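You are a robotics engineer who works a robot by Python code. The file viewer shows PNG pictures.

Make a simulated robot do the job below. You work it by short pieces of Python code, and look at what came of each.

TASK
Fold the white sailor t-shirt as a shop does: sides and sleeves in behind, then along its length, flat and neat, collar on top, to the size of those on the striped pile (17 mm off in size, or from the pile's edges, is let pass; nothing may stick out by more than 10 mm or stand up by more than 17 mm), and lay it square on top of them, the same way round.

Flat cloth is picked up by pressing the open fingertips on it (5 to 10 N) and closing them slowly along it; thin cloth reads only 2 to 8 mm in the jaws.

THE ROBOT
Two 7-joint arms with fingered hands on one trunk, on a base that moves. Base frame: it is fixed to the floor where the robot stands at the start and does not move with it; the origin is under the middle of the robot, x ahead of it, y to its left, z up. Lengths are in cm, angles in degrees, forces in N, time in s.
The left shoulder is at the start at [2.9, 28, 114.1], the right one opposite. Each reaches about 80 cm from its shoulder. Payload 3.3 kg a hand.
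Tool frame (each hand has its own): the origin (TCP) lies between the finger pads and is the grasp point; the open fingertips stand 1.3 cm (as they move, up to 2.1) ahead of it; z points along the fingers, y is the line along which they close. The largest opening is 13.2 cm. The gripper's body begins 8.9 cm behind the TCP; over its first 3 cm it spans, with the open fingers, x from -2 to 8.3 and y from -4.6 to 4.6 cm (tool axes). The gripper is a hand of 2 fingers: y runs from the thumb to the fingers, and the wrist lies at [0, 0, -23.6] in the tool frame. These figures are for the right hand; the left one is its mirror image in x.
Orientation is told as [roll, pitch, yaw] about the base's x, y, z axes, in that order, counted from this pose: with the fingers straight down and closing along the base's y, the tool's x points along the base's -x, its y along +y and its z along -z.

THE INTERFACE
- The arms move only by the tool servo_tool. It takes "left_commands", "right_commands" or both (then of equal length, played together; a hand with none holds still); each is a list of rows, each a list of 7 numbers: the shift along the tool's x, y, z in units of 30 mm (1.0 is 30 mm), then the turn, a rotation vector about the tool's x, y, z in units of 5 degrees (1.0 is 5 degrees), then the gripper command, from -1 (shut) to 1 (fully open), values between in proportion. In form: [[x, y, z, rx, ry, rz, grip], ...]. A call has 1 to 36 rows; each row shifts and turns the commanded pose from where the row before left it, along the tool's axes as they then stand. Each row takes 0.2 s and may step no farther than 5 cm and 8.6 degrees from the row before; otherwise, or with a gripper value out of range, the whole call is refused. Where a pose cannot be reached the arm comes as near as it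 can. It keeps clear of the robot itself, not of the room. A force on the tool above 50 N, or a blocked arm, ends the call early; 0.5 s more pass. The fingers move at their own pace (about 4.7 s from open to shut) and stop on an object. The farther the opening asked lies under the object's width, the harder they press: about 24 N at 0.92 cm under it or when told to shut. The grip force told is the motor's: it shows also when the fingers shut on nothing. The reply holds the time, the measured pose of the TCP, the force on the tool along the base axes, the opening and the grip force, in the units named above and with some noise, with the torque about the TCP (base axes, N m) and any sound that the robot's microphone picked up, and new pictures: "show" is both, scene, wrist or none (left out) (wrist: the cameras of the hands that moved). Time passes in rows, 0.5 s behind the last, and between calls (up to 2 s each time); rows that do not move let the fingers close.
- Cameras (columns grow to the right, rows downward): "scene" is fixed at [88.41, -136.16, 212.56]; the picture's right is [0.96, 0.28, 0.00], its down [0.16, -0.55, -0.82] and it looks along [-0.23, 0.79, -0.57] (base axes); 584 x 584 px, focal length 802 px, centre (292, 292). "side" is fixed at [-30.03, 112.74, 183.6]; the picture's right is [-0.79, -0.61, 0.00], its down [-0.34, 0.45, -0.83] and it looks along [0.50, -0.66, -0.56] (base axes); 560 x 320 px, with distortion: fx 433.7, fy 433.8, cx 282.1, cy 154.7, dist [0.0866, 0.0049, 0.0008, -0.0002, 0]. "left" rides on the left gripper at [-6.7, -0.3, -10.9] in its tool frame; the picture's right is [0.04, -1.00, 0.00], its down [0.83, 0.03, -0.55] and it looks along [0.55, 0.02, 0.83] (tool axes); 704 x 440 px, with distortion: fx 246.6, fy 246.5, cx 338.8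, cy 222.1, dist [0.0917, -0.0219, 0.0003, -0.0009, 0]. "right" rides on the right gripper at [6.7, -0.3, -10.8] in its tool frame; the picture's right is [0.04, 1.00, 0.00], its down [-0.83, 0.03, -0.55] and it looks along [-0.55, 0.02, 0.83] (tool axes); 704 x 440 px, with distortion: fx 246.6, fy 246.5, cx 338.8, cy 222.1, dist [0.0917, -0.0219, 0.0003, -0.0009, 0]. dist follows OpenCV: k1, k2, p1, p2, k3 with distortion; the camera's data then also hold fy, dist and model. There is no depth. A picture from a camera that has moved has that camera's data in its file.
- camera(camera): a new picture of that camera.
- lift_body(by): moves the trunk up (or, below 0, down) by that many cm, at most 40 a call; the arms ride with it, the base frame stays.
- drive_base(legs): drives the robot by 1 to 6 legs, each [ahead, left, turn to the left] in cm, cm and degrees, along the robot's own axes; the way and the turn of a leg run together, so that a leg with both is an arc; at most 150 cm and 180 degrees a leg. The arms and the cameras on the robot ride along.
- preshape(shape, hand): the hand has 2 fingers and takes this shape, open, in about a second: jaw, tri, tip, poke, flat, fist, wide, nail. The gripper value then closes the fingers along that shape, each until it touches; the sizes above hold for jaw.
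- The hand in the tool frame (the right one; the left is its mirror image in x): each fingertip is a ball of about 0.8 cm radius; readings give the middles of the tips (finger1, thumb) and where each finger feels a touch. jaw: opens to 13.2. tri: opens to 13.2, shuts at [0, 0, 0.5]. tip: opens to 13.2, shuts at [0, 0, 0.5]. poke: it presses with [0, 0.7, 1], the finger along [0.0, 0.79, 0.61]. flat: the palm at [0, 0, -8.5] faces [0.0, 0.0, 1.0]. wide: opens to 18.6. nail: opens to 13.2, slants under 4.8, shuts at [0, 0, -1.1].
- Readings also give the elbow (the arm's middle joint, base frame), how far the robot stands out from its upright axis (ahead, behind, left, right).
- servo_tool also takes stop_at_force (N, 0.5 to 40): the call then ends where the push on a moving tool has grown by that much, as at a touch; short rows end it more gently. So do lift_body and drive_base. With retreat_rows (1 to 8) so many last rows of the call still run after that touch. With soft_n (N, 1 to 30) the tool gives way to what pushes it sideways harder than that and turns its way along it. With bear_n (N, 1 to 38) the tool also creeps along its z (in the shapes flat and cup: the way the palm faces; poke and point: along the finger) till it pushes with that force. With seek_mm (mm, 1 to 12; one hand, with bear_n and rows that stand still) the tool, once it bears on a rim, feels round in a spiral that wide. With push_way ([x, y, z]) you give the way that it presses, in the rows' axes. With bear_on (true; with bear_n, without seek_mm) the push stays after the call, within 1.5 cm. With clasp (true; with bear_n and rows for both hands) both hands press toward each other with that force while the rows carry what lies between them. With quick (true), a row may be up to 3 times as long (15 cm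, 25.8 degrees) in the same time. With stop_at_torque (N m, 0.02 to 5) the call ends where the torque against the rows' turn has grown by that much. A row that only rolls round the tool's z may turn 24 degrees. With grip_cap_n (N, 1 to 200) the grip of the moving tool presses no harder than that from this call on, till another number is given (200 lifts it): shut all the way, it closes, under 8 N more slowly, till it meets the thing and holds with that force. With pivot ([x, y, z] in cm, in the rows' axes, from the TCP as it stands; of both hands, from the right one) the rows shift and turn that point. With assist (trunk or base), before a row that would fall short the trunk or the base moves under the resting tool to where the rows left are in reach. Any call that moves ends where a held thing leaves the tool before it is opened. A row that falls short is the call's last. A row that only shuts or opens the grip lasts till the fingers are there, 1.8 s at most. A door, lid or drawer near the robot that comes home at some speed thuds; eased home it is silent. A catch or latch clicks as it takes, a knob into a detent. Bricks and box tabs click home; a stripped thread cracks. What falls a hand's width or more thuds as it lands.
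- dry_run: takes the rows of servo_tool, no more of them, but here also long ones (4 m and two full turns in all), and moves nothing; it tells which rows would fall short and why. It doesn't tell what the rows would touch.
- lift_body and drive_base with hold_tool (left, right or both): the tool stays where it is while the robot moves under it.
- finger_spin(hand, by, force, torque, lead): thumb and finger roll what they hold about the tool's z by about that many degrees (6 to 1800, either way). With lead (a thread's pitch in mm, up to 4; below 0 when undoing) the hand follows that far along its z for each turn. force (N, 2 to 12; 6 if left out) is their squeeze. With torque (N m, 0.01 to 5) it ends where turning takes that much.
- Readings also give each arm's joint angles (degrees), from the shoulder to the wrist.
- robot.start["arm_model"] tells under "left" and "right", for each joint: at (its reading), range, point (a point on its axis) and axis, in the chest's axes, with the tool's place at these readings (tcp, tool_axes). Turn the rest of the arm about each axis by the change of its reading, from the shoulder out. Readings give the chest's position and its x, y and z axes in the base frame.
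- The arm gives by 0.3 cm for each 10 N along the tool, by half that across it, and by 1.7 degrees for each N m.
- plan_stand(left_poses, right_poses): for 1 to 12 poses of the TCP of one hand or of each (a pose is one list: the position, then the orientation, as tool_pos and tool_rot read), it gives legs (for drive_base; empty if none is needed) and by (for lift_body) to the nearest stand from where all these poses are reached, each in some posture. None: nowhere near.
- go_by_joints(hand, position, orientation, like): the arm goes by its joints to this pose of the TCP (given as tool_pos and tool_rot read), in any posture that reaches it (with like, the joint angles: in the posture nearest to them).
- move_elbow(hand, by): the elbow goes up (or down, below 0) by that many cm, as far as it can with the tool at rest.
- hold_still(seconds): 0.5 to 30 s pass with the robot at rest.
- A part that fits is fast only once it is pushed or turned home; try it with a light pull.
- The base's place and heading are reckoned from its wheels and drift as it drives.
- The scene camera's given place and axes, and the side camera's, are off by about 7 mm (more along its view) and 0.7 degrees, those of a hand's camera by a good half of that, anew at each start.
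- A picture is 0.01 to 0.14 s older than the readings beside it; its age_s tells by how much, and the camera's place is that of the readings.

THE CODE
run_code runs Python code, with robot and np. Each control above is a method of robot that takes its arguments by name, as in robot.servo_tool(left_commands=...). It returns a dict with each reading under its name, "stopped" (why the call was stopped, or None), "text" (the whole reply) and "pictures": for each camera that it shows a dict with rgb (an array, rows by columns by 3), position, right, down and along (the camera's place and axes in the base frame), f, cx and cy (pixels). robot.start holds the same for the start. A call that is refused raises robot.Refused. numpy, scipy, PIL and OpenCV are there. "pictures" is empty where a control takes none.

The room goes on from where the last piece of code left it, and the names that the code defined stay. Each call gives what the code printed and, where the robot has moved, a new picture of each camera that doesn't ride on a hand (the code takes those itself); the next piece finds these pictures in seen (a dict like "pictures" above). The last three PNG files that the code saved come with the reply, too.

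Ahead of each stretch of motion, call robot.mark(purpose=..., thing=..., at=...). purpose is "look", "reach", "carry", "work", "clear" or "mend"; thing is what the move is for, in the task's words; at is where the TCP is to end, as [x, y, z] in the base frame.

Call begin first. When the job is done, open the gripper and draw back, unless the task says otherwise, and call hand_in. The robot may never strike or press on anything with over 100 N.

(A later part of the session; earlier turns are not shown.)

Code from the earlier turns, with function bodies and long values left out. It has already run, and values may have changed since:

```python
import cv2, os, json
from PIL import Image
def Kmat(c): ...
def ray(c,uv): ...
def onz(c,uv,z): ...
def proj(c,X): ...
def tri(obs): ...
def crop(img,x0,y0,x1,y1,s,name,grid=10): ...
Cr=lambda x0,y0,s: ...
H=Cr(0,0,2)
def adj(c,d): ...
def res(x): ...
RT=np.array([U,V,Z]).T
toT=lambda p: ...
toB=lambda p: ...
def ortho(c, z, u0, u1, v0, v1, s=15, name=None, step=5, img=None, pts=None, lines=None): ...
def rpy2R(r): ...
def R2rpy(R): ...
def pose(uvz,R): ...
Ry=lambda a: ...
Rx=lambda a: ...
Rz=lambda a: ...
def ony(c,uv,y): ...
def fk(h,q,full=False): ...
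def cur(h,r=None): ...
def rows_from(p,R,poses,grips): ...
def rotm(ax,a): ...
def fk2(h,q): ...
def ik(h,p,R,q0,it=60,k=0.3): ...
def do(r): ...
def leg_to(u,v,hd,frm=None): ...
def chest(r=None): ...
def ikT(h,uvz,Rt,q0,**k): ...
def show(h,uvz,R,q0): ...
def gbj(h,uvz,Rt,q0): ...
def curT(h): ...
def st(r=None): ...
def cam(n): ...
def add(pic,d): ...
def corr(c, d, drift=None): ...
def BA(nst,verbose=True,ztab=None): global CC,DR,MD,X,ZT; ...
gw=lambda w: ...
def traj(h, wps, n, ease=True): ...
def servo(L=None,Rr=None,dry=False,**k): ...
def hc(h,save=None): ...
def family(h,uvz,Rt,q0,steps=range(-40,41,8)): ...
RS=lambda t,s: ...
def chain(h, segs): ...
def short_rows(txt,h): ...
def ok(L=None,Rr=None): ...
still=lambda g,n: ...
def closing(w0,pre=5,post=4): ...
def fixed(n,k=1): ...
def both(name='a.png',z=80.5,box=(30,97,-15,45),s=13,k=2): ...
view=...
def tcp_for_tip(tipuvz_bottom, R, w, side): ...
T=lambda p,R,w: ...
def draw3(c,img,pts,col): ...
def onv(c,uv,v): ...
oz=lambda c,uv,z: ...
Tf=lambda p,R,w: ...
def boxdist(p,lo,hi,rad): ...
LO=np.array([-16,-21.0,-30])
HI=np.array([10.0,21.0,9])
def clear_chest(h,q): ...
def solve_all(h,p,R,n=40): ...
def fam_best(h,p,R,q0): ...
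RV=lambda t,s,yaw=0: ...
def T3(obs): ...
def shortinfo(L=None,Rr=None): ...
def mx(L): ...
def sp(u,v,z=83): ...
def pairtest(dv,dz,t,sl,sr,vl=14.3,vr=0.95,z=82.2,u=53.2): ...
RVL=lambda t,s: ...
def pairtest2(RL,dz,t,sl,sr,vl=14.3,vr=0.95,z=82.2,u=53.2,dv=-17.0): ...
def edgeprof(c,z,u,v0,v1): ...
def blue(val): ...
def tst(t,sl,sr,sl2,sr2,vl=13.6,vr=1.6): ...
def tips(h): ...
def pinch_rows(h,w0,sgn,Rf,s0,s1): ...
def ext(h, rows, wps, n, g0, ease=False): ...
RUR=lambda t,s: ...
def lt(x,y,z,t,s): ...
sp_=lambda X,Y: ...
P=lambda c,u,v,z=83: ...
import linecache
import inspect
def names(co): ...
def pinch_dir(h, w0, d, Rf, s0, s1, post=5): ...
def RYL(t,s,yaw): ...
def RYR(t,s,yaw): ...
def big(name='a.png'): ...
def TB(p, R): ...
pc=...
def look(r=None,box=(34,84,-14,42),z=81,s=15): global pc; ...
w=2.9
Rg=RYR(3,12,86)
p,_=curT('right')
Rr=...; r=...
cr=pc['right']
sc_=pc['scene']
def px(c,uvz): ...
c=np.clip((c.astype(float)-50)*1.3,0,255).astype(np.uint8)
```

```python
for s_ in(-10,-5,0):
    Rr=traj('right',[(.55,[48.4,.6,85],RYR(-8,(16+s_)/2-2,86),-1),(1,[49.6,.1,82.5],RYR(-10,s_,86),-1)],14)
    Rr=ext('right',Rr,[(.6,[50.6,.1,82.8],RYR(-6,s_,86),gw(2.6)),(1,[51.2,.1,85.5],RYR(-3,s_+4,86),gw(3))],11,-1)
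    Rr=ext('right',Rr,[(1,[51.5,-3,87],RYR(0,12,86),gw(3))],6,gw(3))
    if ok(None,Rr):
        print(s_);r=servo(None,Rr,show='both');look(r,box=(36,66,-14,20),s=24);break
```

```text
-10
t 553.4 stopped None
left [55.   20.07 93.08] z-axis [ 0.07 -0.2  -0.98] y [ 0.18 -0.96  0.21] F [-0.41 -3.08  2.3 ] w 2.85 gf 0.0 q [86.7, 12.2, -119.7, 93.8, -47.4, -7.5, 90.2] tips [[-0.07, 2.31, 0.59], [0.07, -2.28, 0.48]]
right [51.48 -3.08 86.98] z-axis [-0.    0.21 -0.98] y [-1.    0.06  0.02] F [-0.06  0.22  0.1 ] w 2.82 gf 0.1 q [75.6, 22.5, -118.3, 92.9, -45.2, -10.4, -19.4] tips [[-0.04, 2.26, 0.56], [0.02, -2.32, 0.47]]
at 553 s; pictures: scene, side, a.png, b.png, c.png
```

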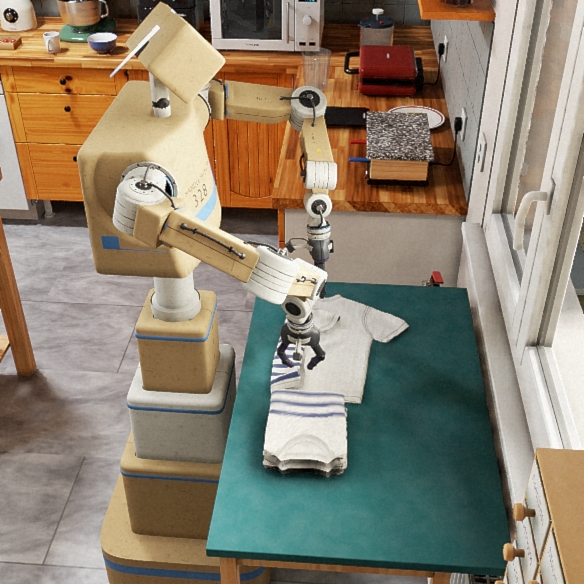

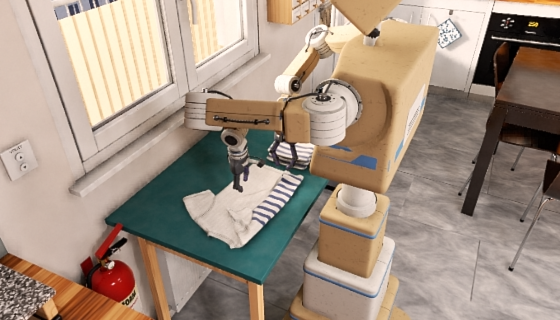

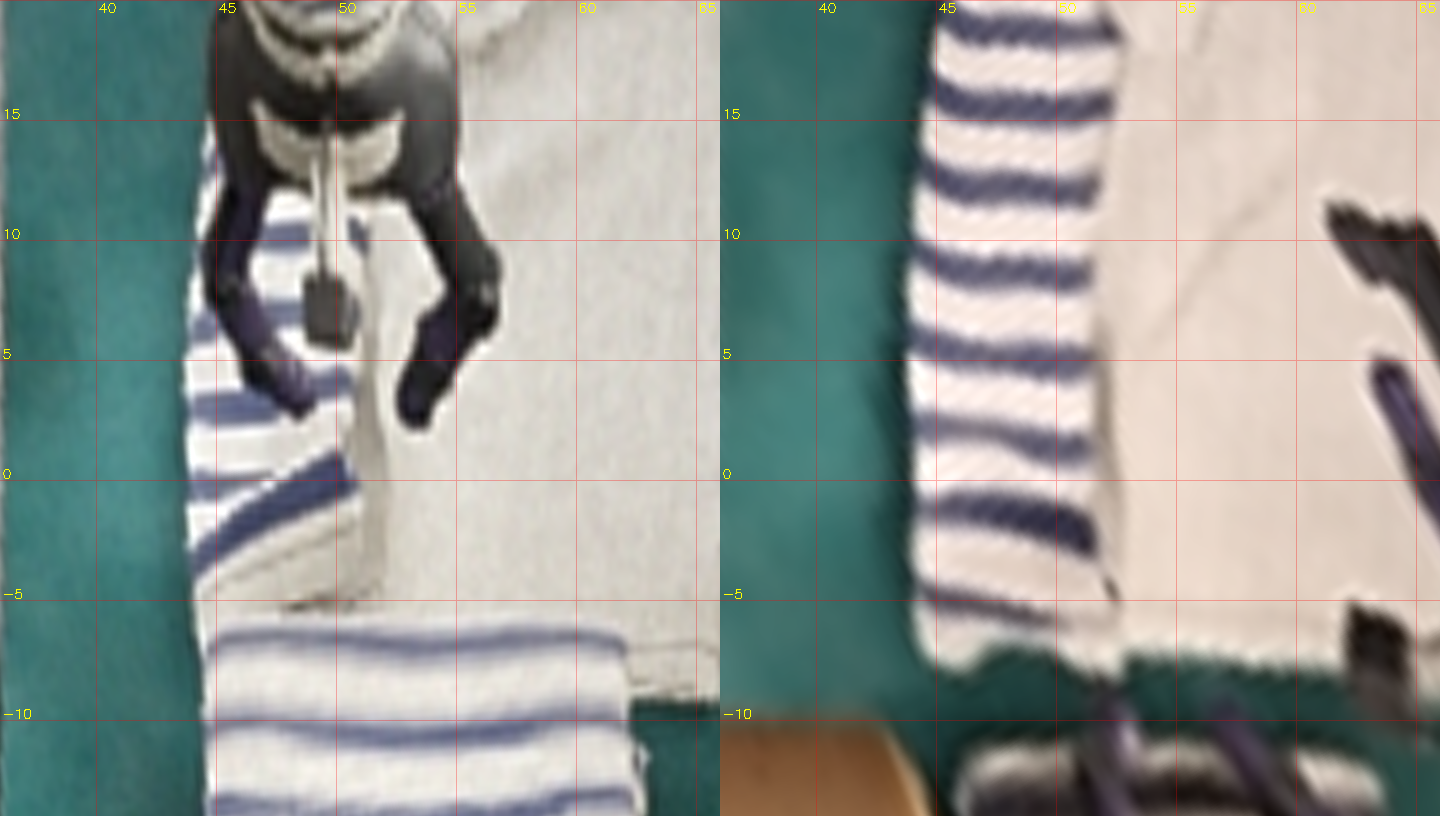

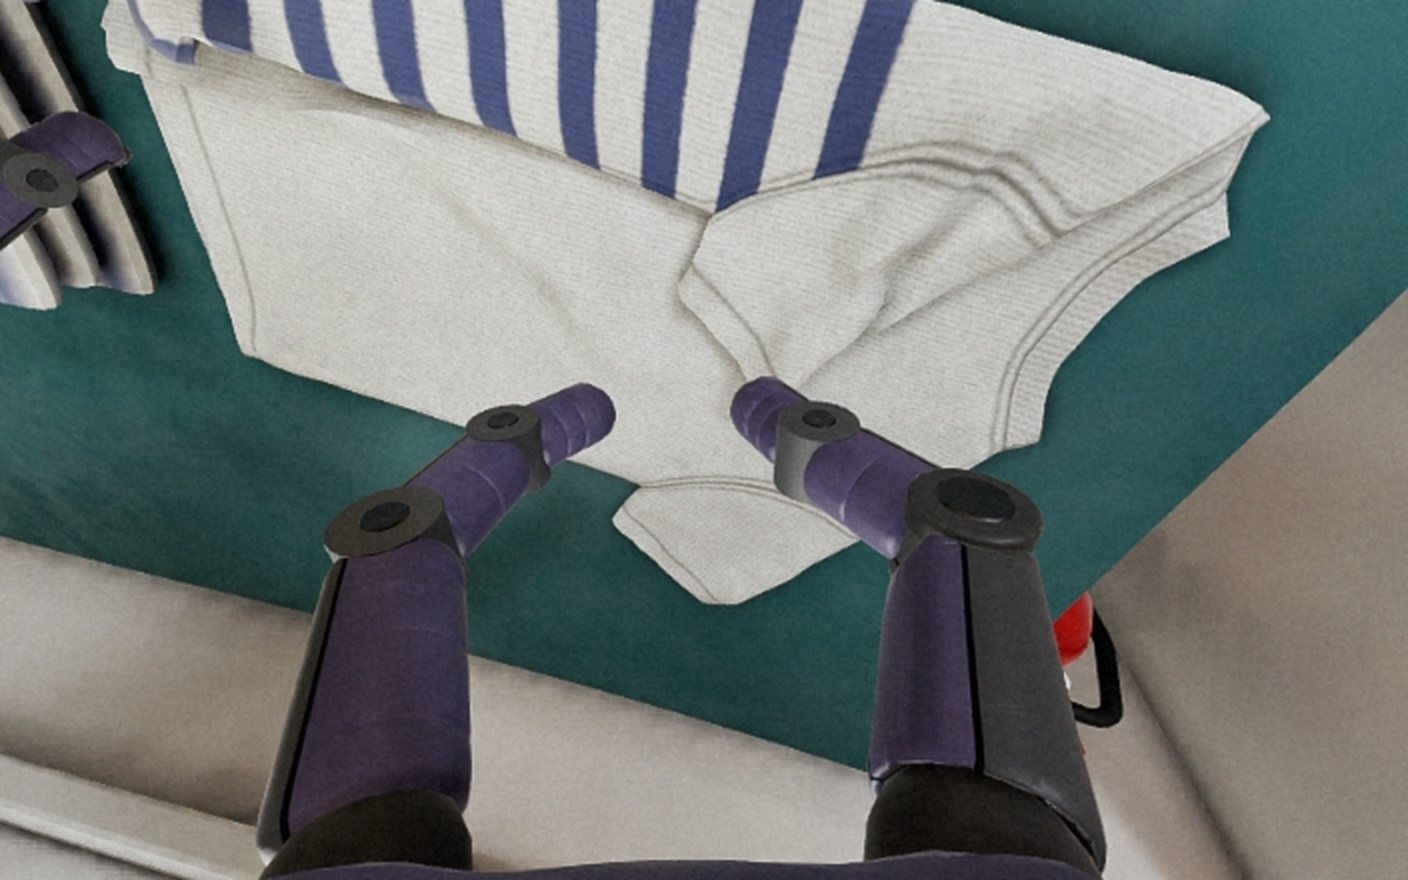

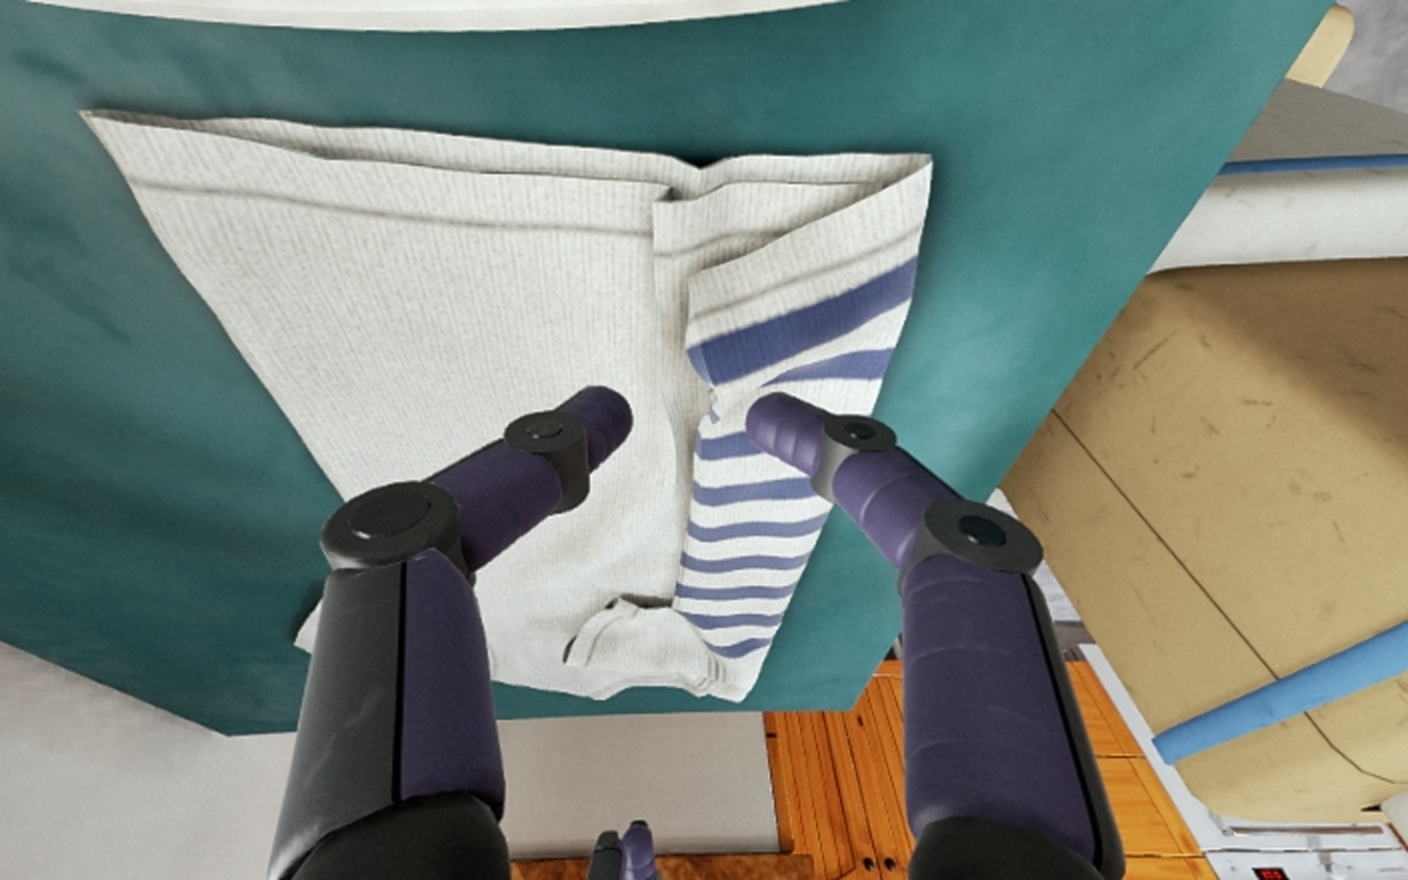

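```python
im=np.mean([hc('right')['rgb'] for _ in range(4)],0)
c=im[65:240,305:480];c=np.clip((c-70)*1.5,0,255).astype(np.uint8)
Image.fromarray(cv2.resize(c,(1225,1225),interpolation=cv2.INTER_CUBIC)).save('b.png')
im=np.mean([hc('left')['rgb'] for _ in range(4)],0)
c=im[0:60,40:170];c=np.clip((c-70)*1.5,0,255).astype(np.uint8)
Image.fromarray(cv2.resize(c,(1300,600),interpolation=cv2.INTER_CUBIC)).save('c.png')
cl,cr,sc_=pc['left'],pc['right'],pc['scene']
for n_,a,b in[('corner',[50.8,-4.2,81],(688,275)),('stripe lo',[51,-.4,81],(688,348)),('stripe hi',[50.2,1.2,81],(713,385))]:
    print(n_,T3([(sc_,px(sc_,a)),(cr,H(*b))]))
print(T3([(cl,H(185,38)),(cr,H(713,385))]),T3([(cl,H(128,10)),(cr,H(688,275))]))
```

```text
corner (array([51.05, -4.22, 81.04]), [0.25, 0.25])
stripe lo (array([51.26, -2.98, 83.27]), [0.11, 0.11])
stripe hi (array([50.47, -1.55, 83.37]), [0.09, 0.09])
(array([50.61, -1.39, 83.16]), [0.07, 0.07]) (array([50.84, -4.73, 82.  ]), [0.49, 0.49])
at 553 s; pictures: b.png, c.png
```

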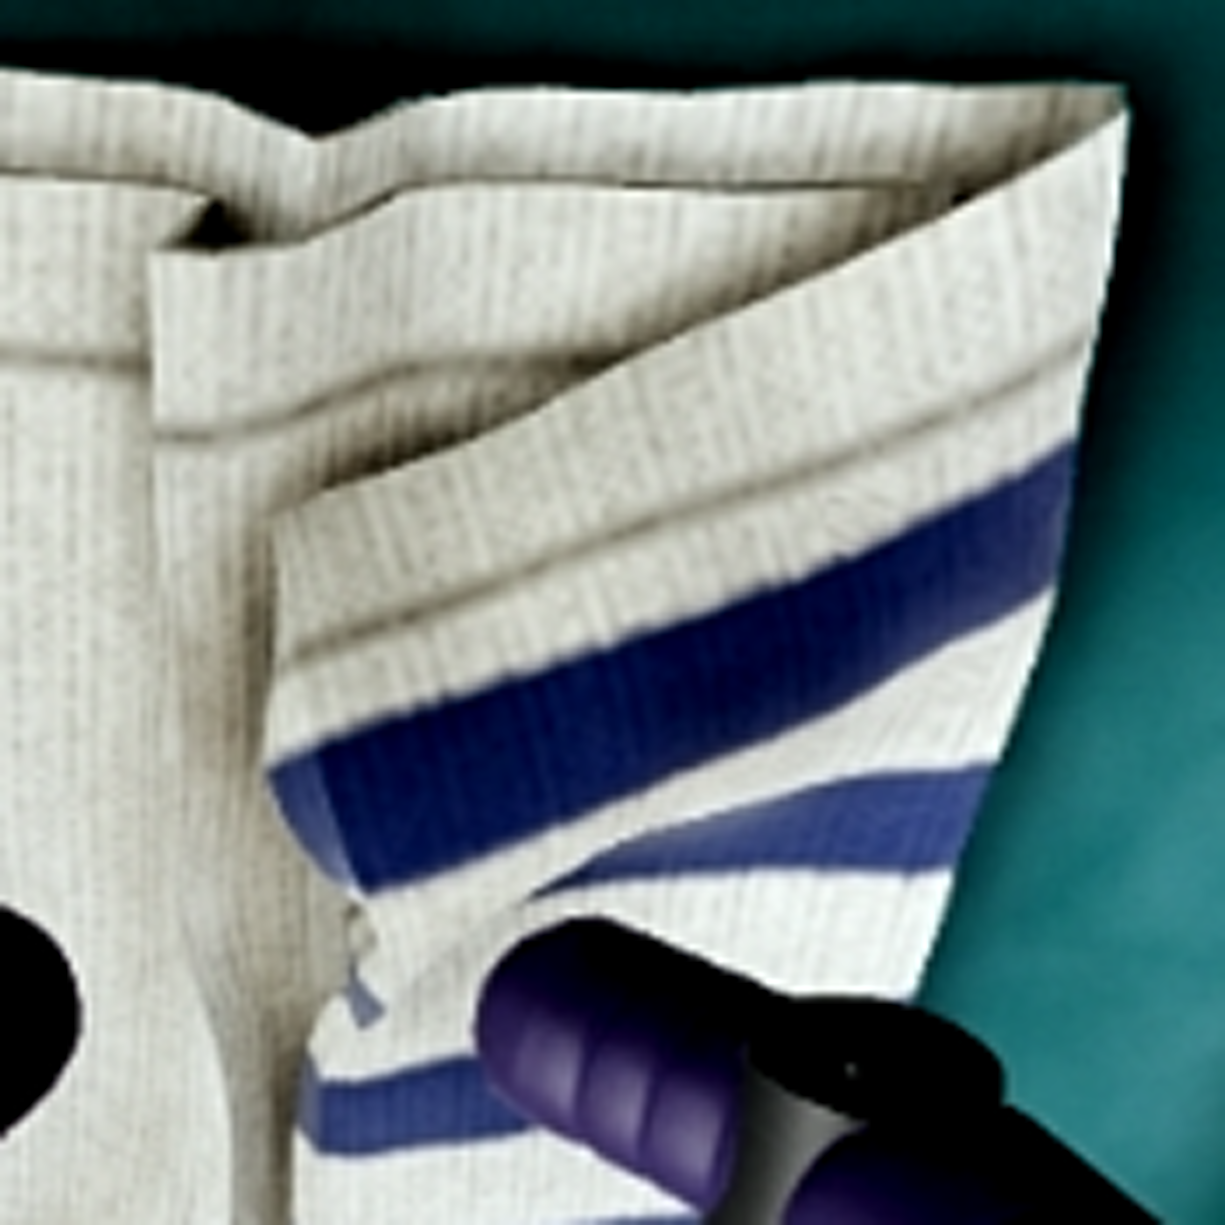

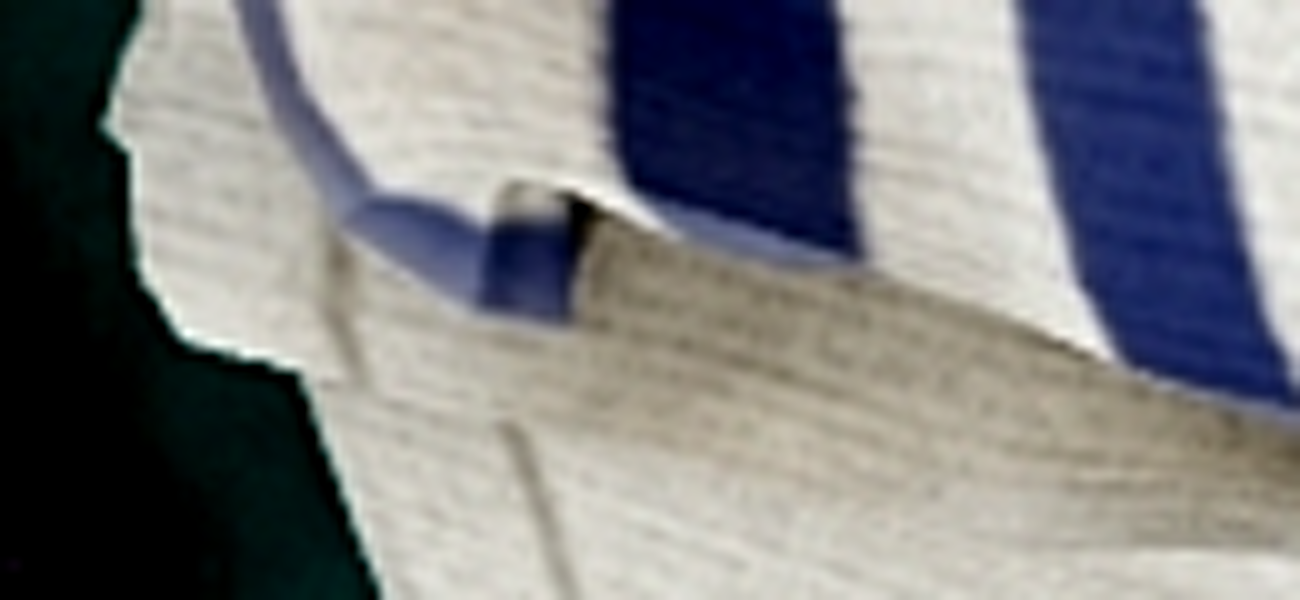

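```python
robot.mark(purpose='work',thing='hem corner of the white sailor t-shirt',at=list(map(float,toB([49.8,-2.3,81.7]))))
Rg=RYR(0,8,86)
Rr=traj('right',[(.55,[49.7,-2.2,85],Rg,gw(.3)),(1,[49.8,-2.5,82.2],Rg,gw(.3))],12)+still(gw(.3),1)
if ok(None,Rr):
    r=servo(None,Rr)
    r=servo(None,still(gw(.3),12),bear_n=12,show='wrist');print(tips('right'))
    Image.fromarray(r['pictures']['right']['rgb']).resize((1408,880),Image.LANCZOS).save('d.png')
    Rr=traj('right',[(.4,[49.8,-2.5,84.5],Rg,gw(.3)),(1,[54,-4,87],RYR(0,14,86),gw(3))],10)
    r=servo(None,Rr,show='wrist')
    pc['right']=corr(r['pictures']['right'],MD['right']);view({'right':pc['right'],'scene':fixed('scene',2),'side':fixed('side',2)},box=(36,66,-14,20),z=81,s=24)
```

```text
t 556.5 stopped None
left [55.   20.12 93.07] z-axis [ 0.07 -0.21 -0.98] y [ 0.18 -0.96  0.21] F [-0.69 -2.92  2.  ] w 2.85 gf 0.2 q [86.7, 12.2, -119.7, 93.8, -47.4, -7.4, 90.2] tips [[-0.07, 2.31, 0.59], [0.07, -2.28, 0.48]]
right [49.83 -2.42 82.16] z-axis [ 0.    0.14 -0.99] y [-1.    0.07  0.01] F [ 0.06 -0.22  0.4 ] w 0.0 gf 0.3 q [69.0, 16.2, -120.6, 85.5, -44.0, -14.8, -19.4] tips [[0.02, 0.59, 0.53], [0.02, -0.91, 0.51]]
t 559.0 stopped None
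left [54.99 20.13 93.08] z-axis [ 0.07 -0.21 -0.98] y [ 0.18 -0.96  0.21] F [-0.59 -2.94  2.4 ] w 2.85 gf 0.0 q [86.6, 12.1, -119.7, 93.6, -47.4, -7.3, 90.1] tips [[-0.07, 2.31, 0.59], [0.07, -2.28, 0.48]]
right [49.91 -2.32 81.73] z-axis [ 0.01  0.14 -0.99] y [-1.    0.07  0.  ] F [ 0.18 -1.67 12.1 ] w 0.0 gf 0.8 q [68.4, 15.7, -120.7, 84.1, -43.5, -14.7, -20.1] tips [[0.02, 0.59, 0.53], [0.0, -0.83, 0.4]]
left_mean force [0.06, -3.12, 2.08]
right_mean force [0.54, -1.55, 10.0]
[array([49.33, -2.22, 81.2 ]), array([50.75, -2.31, 81.33])]
t 561.4 stopped None
left [55.   20.09 93.08] z-axis [ 0.07 -0.2  -0.98] y [ 0.18 -0.96  0.21] F [-0.59 -2.94  2.2 ] w 2.85 gf 0.0 q [86.7, 12.2, -119.7, 93.9, -47.4, -7.5, 90.2] tips [[-0.07, 2.31, 0.59], [0.07, -2.28, 0.48]]
right [54.01 -4.01 86.59] z-axis [-0.    0.24 -0.97] y [-1.    0.07  0.02] F [ 0.04 -0.31 -0.2 ] w 2.88 gf 0.0 q [74.6, 23.9, -116.9, 86.7, -43.6, -5.7, -25.1] tips [[-0.02, 2.26, 0.49], [-0.01, -2.48, 0.5]]
at 561 s; pictures: scene, side, d.png, a.png, c.png
```

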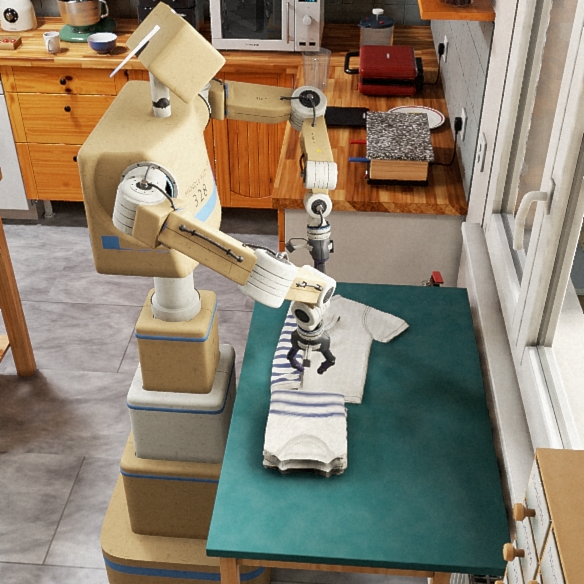

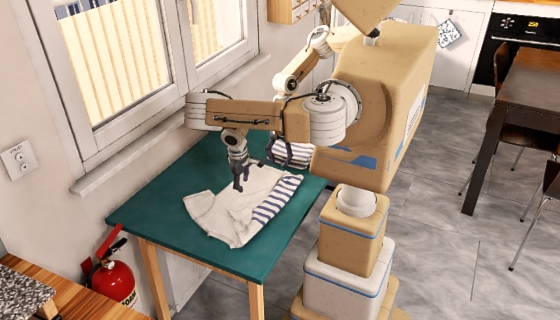

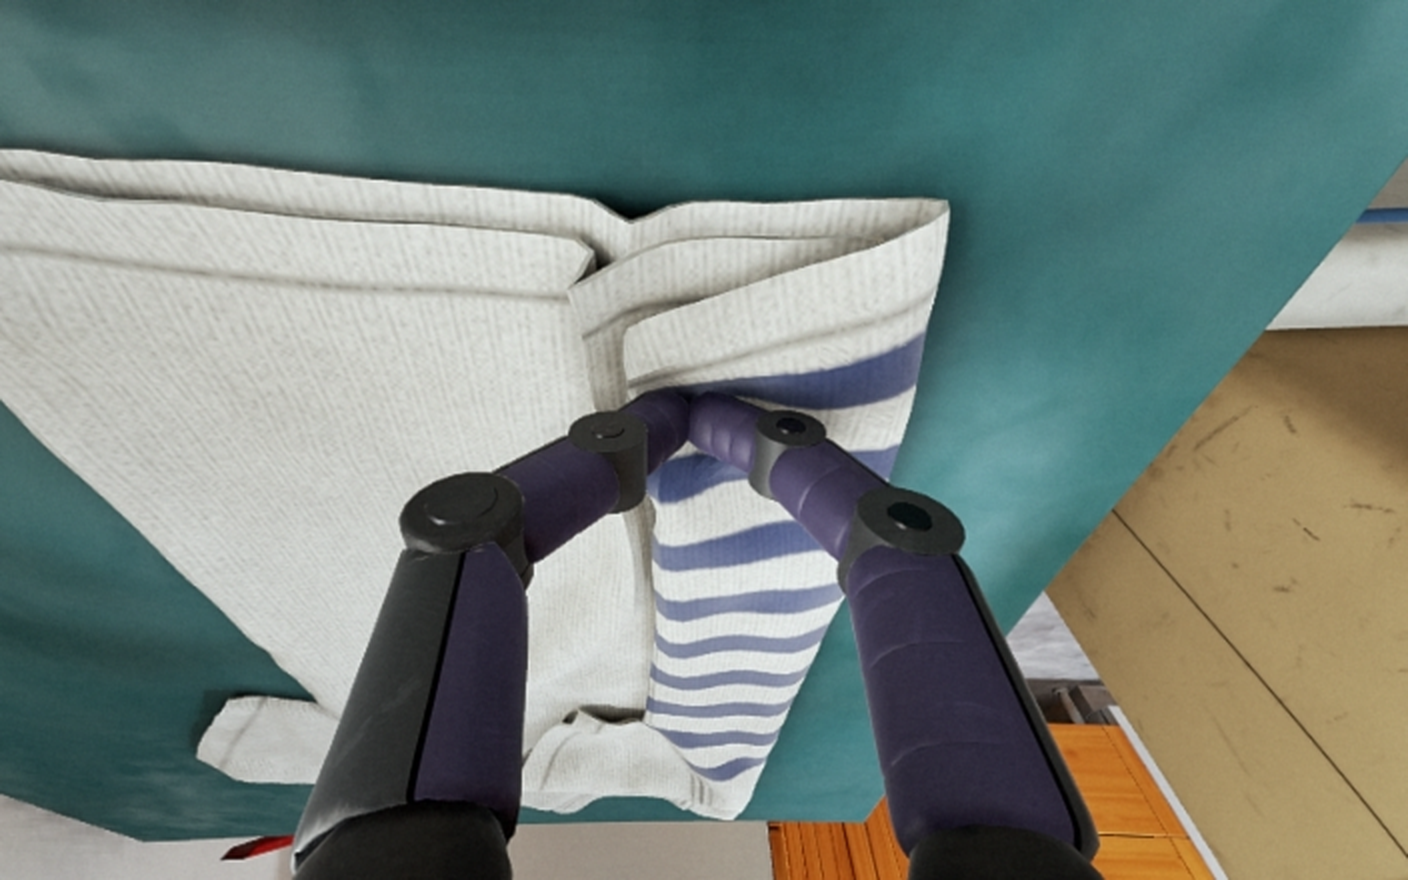

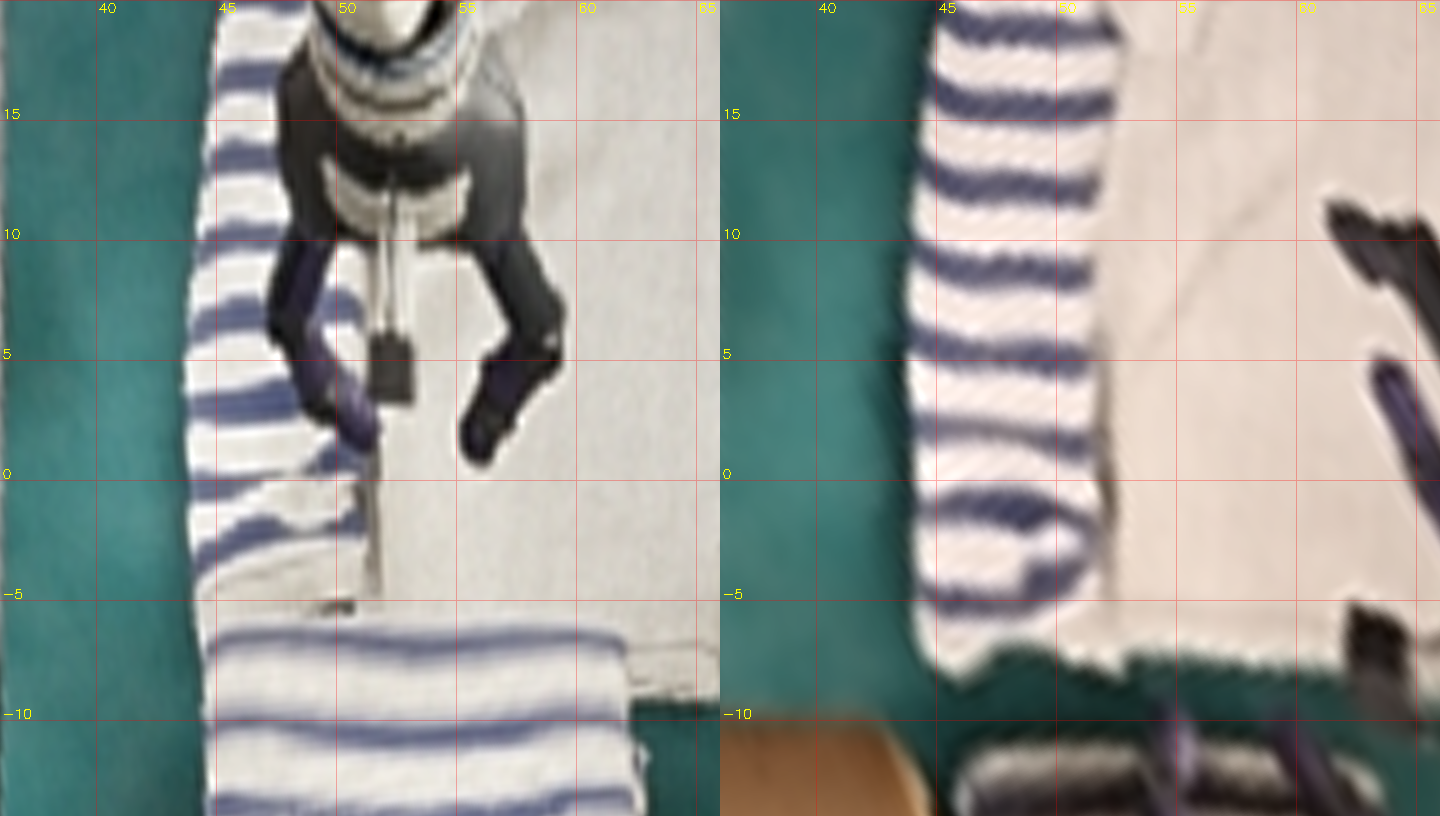

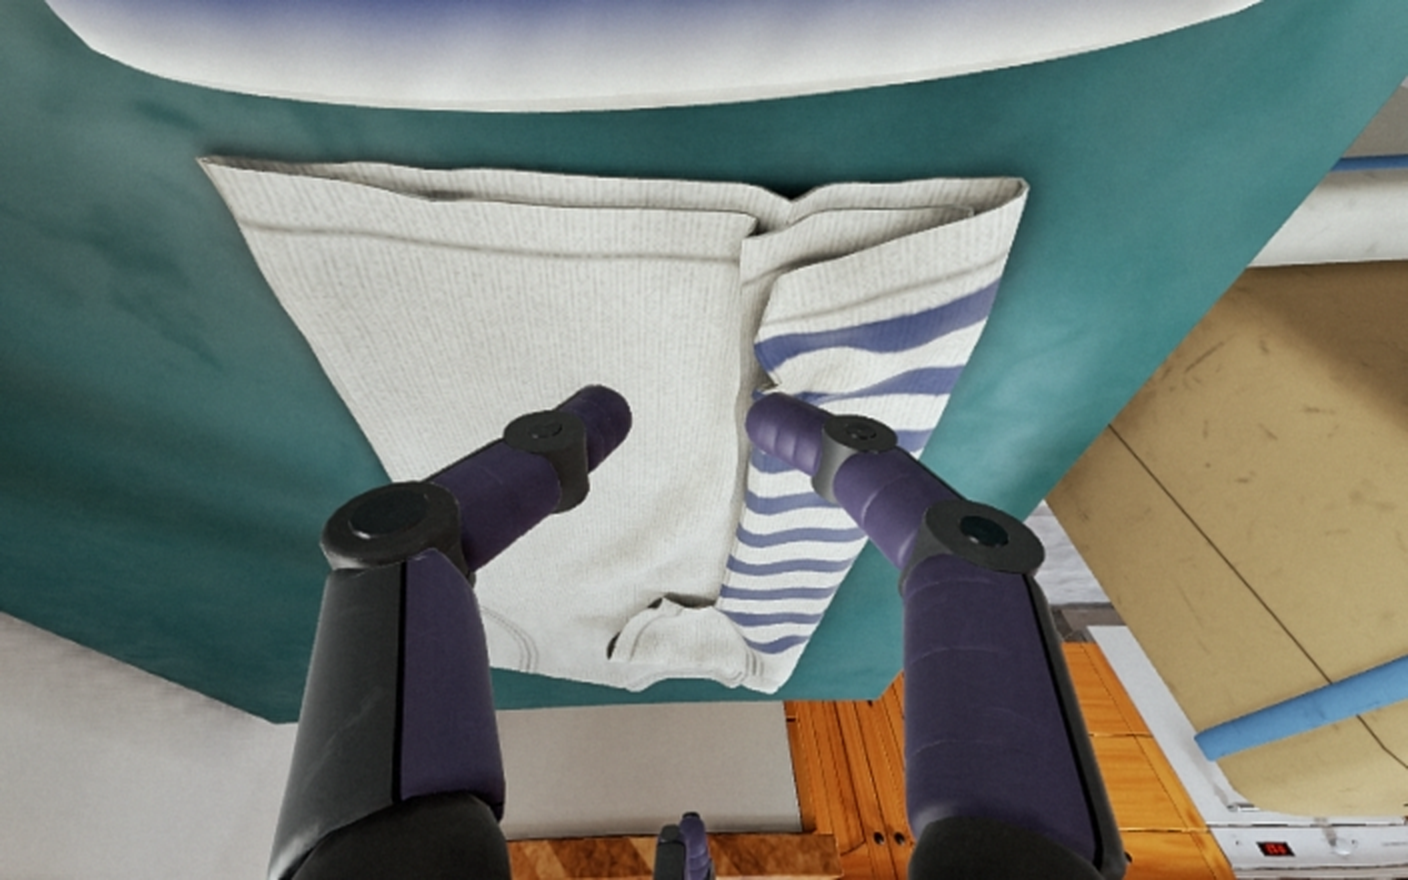

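```python
robot.mark(purpose='reach',thing='far sleeve of the white sailor t-shirt',at=list(map(float,toB([77,20,82]))))
print(robot.plan_stand(left_poses=[list(map(float,pose([77,19.9,81.4],RT@RS(3,-18)))),list(map(float,pose([52,22.2,83.5],RT@RS(0,-10))))],right_poses=[list(map(float,pose([66.7,-5.5,81.4],RT@RUR(2,10)))),list(map(float,pose([56,-4.5,82.4],RT@RUR(5,10))))])['text'])
r=do(robot.drive_base(legs=[leg_to(23.2,11.0,0)]));st();print(toT(r['chest position']))
```

```text
legs: [[7.5, -22.5, 0.0]]
by: -30.0
t 562.9 stopped None
left [60.43 19.52 93.03] z-axis [ 0.07 -0.2  -0.98] y [ 0.17 -0.96  0.21] F [-0.71 -2.51  1.8 ] w 2.85 gf 0.1 q [86.6, 12.1, -119.7, 93.8, -47.4, -7.5, 90.2] tips [[-0.07, 2.31, 0.59], [0.07, -2.28, 0.48]]
right [59.37 -4.58 86.56] z-axis [-0.    0.24 -0.97] y [-1.    0.08  0.02] F [-0.08 -0.39  0.  ] w 2.88 gf 0.1 q [74.6, 24.0, -116.9, 86.6, -43.6, -5.6, -25.2] tips [[-0.02, 2.26, 0.49], [-0.01, -2.48, 0.5]]
[ 23.95  10.91 136.48]
at 563 s; pictures: scene, side
```

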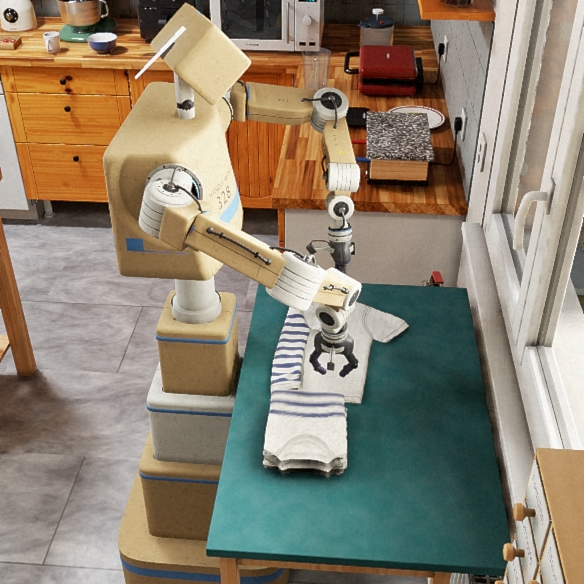

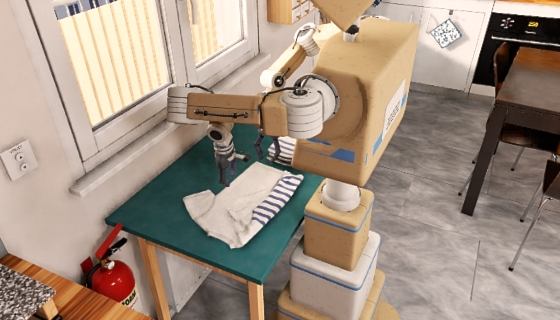

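```python
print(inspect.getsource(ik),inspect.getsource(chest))
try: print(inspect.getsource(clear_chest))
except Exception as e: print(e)
cp,cR=chest();print(toT(cp),RT.T@cR)
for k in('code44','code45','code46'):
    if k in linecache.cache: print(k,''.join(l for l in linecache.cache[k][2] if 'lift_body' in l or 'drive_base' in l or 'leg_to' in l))
```

```text
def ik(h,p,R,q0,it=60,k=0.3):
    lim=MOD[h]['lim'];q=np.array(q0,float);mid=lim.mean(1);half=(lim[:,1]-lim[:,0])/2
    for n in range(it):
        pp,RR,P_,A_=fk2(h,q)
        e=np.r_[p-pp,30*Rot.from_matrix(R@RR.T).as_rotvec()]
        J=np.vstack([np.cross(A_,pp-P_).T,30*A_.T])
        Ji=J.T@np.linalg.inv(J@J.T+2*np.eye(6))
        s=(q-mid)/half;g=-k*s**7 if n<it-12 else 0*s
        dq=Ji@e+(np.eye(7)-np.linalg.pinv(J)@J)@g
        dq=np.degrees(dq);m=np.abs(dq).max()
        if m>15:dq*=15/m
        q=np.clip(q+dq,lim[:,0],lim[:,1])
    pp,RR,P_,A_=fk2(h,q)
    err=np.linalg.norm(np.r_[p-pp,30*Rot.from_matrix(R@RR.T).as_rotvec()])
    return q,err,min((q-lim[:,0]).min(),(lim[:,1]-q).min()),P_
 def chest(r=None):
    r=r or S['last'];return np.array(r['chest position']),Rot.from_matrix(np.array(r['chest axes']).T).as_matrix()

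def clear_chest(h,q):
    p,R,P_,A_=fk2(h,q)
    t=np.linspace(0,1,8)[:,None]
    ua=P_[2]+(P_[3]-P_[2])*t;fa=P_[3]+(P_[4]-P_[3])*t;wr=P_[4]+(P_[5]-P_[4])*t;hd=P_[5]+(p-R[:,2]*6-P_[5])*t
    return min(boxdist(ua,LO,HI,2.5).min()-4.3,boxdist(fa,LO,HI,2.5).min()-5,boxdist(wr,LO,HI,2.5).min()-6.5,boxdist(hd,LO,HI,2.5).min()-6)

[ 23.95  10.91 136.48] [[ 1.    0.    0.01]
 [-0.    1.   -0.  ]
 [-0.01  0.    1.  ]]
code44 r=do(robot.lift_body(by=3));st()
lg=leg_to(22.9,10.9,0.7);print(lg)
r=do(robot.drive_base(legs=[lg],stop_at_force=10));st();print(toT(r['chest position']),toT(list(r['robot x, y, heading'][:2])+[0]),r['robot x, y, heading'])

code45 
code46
at 563 s; pictures: none, as the robot has not moved
```

```python
def reach(h,uvz,Rt,cu,cv,cz,q0):
    q,err,mg,P_=ik(h,np.array(uvz,float)-[cu,cv,cz],Rt,q0)
    return round(err,1),round(mg),round(clear_chest(h,q),1),int(q[3])
qL=[70,10,-100,60,-60,-10,135];qR=[74,20,-115,80,-43,-5,-25]
for cz in(126,122,118,114):
  for cv in(11,6,1):
    print(cz,cv,'L',[reach('left',p,Rt,23.9,cv,cz,qL) for p,Rt in[([77,19.9,81.4],RS(3,-20)),([77,19.9,81.4],RS(6,-30)),([52,22.2,83.5],RS(0,-10))]],'R',[reach('right',p,Rt,23.9,cv,cz,qR) for p,Rt in[([68,-5.5,81.4],RUR(2,15)),([56,-4.5,82.4],RUR(5,15))]])
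print(LO,HI)
```

```text
126 11 L [(np.float64(2.7), 0, np.float64(1.4), 14), (np.float64(0.0), 17, np.float64(2.5), 19), (np.float64(0.5), 0, np.float64(6.0), 109)] R [(np.float64(0.0), 25, np.float64(6.3), 67), (np.float64(0.0), 25, np.float64(7.9), 109)]
126 6 L [(np.float64(0.0), 8, np.float64(2.4), 17), (np.float64(0.0), 19, np.float64(3.5), 21), (np.float64(0.0), 4, np.float64(7.3), 114)] R [(np.float64(0.0), 25, np.float64(5.2), 63), (np.float64(0.0), 24, np.float64(6.7), 105)]
126 1 L [(np.float64(0.0), 13, np.float64(3.2), 19), (np.float64(0.0), 19, np.float64(4.2), 21), (np.float64(0.0), 12, np.float64(8.4), 117)] R [(np.float64(0.0), 24, np.float64(4.0), 55), (np.float64(0.0), 24, np.float64(5.3), 99)]
122 11 L [(np.float64(0.0), 15, np.float64(1.8), 20), (np.float64(0.0), 23, np.float64(3.2), 25), (np.float64(4.2), 0, np.float64(6.0), 115)] R [(np.float64(0.0), 23, np.float64(6.6), 74), (np.float64(0.0), 23, np.float64(8.0), 115)]
122 6 L [(np.float64(0.0), 21, np.float64(2.8), 22), (np.float64(0.0), 26, np.float64(4.2), 27), (np.float64(1.7), 0, np.float64(7.3), 120)] R [(np.float64(0.0), 23, np.float64(5.6), 70), (np.float64(0.0), 23, np.float64(6.7), 111)]
122 1 L [(np.float64(0.0), 22, np.float64(3.7), 23), (np.float64(0.0), 26, np.float64(4.9), 27), (np.float64(0.0), 5, np.float64(8.5), 123)] R [(np.float64(0.0), 23, np.float64(4.3), 64), (np.float64(0.0), 23, np.float64(5.4), 105)]
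118 11 L [(np.float64(0.0), 17, np.float64(2.1), 24), (np.float64(0.0), 23, np.float64(3.9), 33), (np.float64(7.4), 0, np.float64(6.1), 120)] R [(np.float64(0.0), 22, np.float64(6.8), 80), (np.float64(0.0), 22, np.float64(8.0), 120)]
118 6 L [(np.float64(0.0), 23, np.float64(3.3), 27), (np.float64(0.0), 22, np.float64(5.0), 38), (np.float64(4.8), 0, np.float64(7.3), 125)] R [(np.float64(0.0), 23, np.float64(5.8), 76), (np.float64(0.0), 23, np.float64(6.7), 116)]
118 1 L [(np.float64(0.0), 21, np.float64(4.3), 29), (np.float64(0.0), 23, np.float64(5.7), 38), (np.float64(0.7), 0, np.float64(8.5), 128)] R [(np.float64(0.0), 22, np.float64(4.6), 70), (np.float64(0.0), 23, np.float64(5.3), 110)]
114 11 L [(np.float64(0.0), 20, np.float64(2.5), 27), (np.float64(0.0), 20, np.float64(4.5), 42), (np.float64(10.1), 0, np.float64(6.1), 124)] R [(np.float64(0.0), 21, np.float64(6.9), 84), (np.float64(0.0), 20, np.float64(8.0), 124)]
114 6 L [(np.float64(0.0), 17, np.float64(3.8), 33), (np.float64(0.0), 20, np.float64(5.5), 46), (np.float64(7.3), 0, np.float64(7.4), 129)] R [(np.float64(0.0), 22, np.float64(5.9), 80), (np.float64(0.0), 23, np.float64(6.7), 120)]
114 1 L [(np.float64(0.0), 17, np.float64(4.7), 37), (np.float64(0.0), 21, np.float64(6.2), 46), (np.float64(3.1), 0, np.float64(8.5), 132)] R [(np.float64(0.0), 22, np.float64(4.7), 74), (np.float64(0.0), 23, np.float64(5.3), 114)]
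[-16. -21. -30.] [10. 21.  9.]
at 563 s; pictures: none, as the robot has not moved
```

```python
r=do(robot.drive_base(legs=[leg_to(23.1,3,0)],hold_tool='both'));print(r['stopped'],toT(r['chest position']))
r=do(robot.lift_body(by=-16,hold_tool='both'));st();print(toT(r['chest position']))
n=22;w=2.9
L=traj('left',[(1,[76.3,21.5,85],RYL(5,-28,88),gw(w))],n)
Rr=traj('right',[(.6,[66.3,-6,85],RYR(2,14,88),gw(w)),(1,[66.3,-6,85],RYR(2,14,88),gw(w))],n)
L2=ext('left',L,[(1,[77,19.9,81.2],RYL(3,-28,88),gw(w))],5,gw(w))
print(mx(L),mx(Rr))
if ok(L2,Rr+still(gw(w),5)):
    r=servo(L,Rr,show='both');look(r)
```

```text
None [ 23.45   2.95 136.42]
t 568.4 stopped None
left [60.33 19.64 93.1 ] z-axis [ 0.07 -0.21 -0.98] y [ 0.17 -0.96  0.21] F [-1.   -2.96  1.8 ] w 2.85 gf 0.0 q [113.2, 31.5, -114.4, 115.8, -58.3, 8.5, 94.8] tips [[-0.07, 2.31, 0.59], [0.07, -2.28, 0.48]]
right [59.29 -4.36 86.67] z-axis [-0.    0.24 -0.97] y [-1.    0.08  0.02] F [-0.02 -0.1  -0.3 ] w 2.88 gf 0.0 q [93.2, 16.4, -102.0, 100.8, -64.5, 0.9, -1.3] tips [[-0.02, 2.26, 0.49], [-0.01, -2.48, 0.5]]
[ 23.83   2.92 120.34]
(1.3, 5.84) (0.89, 0.41)
t 573.9 stopped None
left [76.4  21.34 84.89] z-axis [ 0.09 -0.47 -0.88] y [1.   0.01 0.1 ] F [ 1.2  -2.69  0.6 ] w 2.85 gf 0.2 q [87.8, 23.5, -107.7, 53.8, -50.7, 28.1, 128.5] tips [[-0.07, 2.31, 0.59], [0.07, -2.28, 0.48]]
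right [66.3  -6.08 84.89] z-axis [ 0.03  0.25 -0.97] y [-1.    0.05 -0.02] F [ 0.08 -0.12 -0.1 ] w 2.88 gf 0.1 q [91.9, 14.6, -105.7, 82.5, -60.5, 5.8, -18.5] tips [[-0.02, 2.26, 0.49], [-0.01, -2.48, 0.5]]
at 574 s; pictures: scene, side, a.png, b.png, c.png
```

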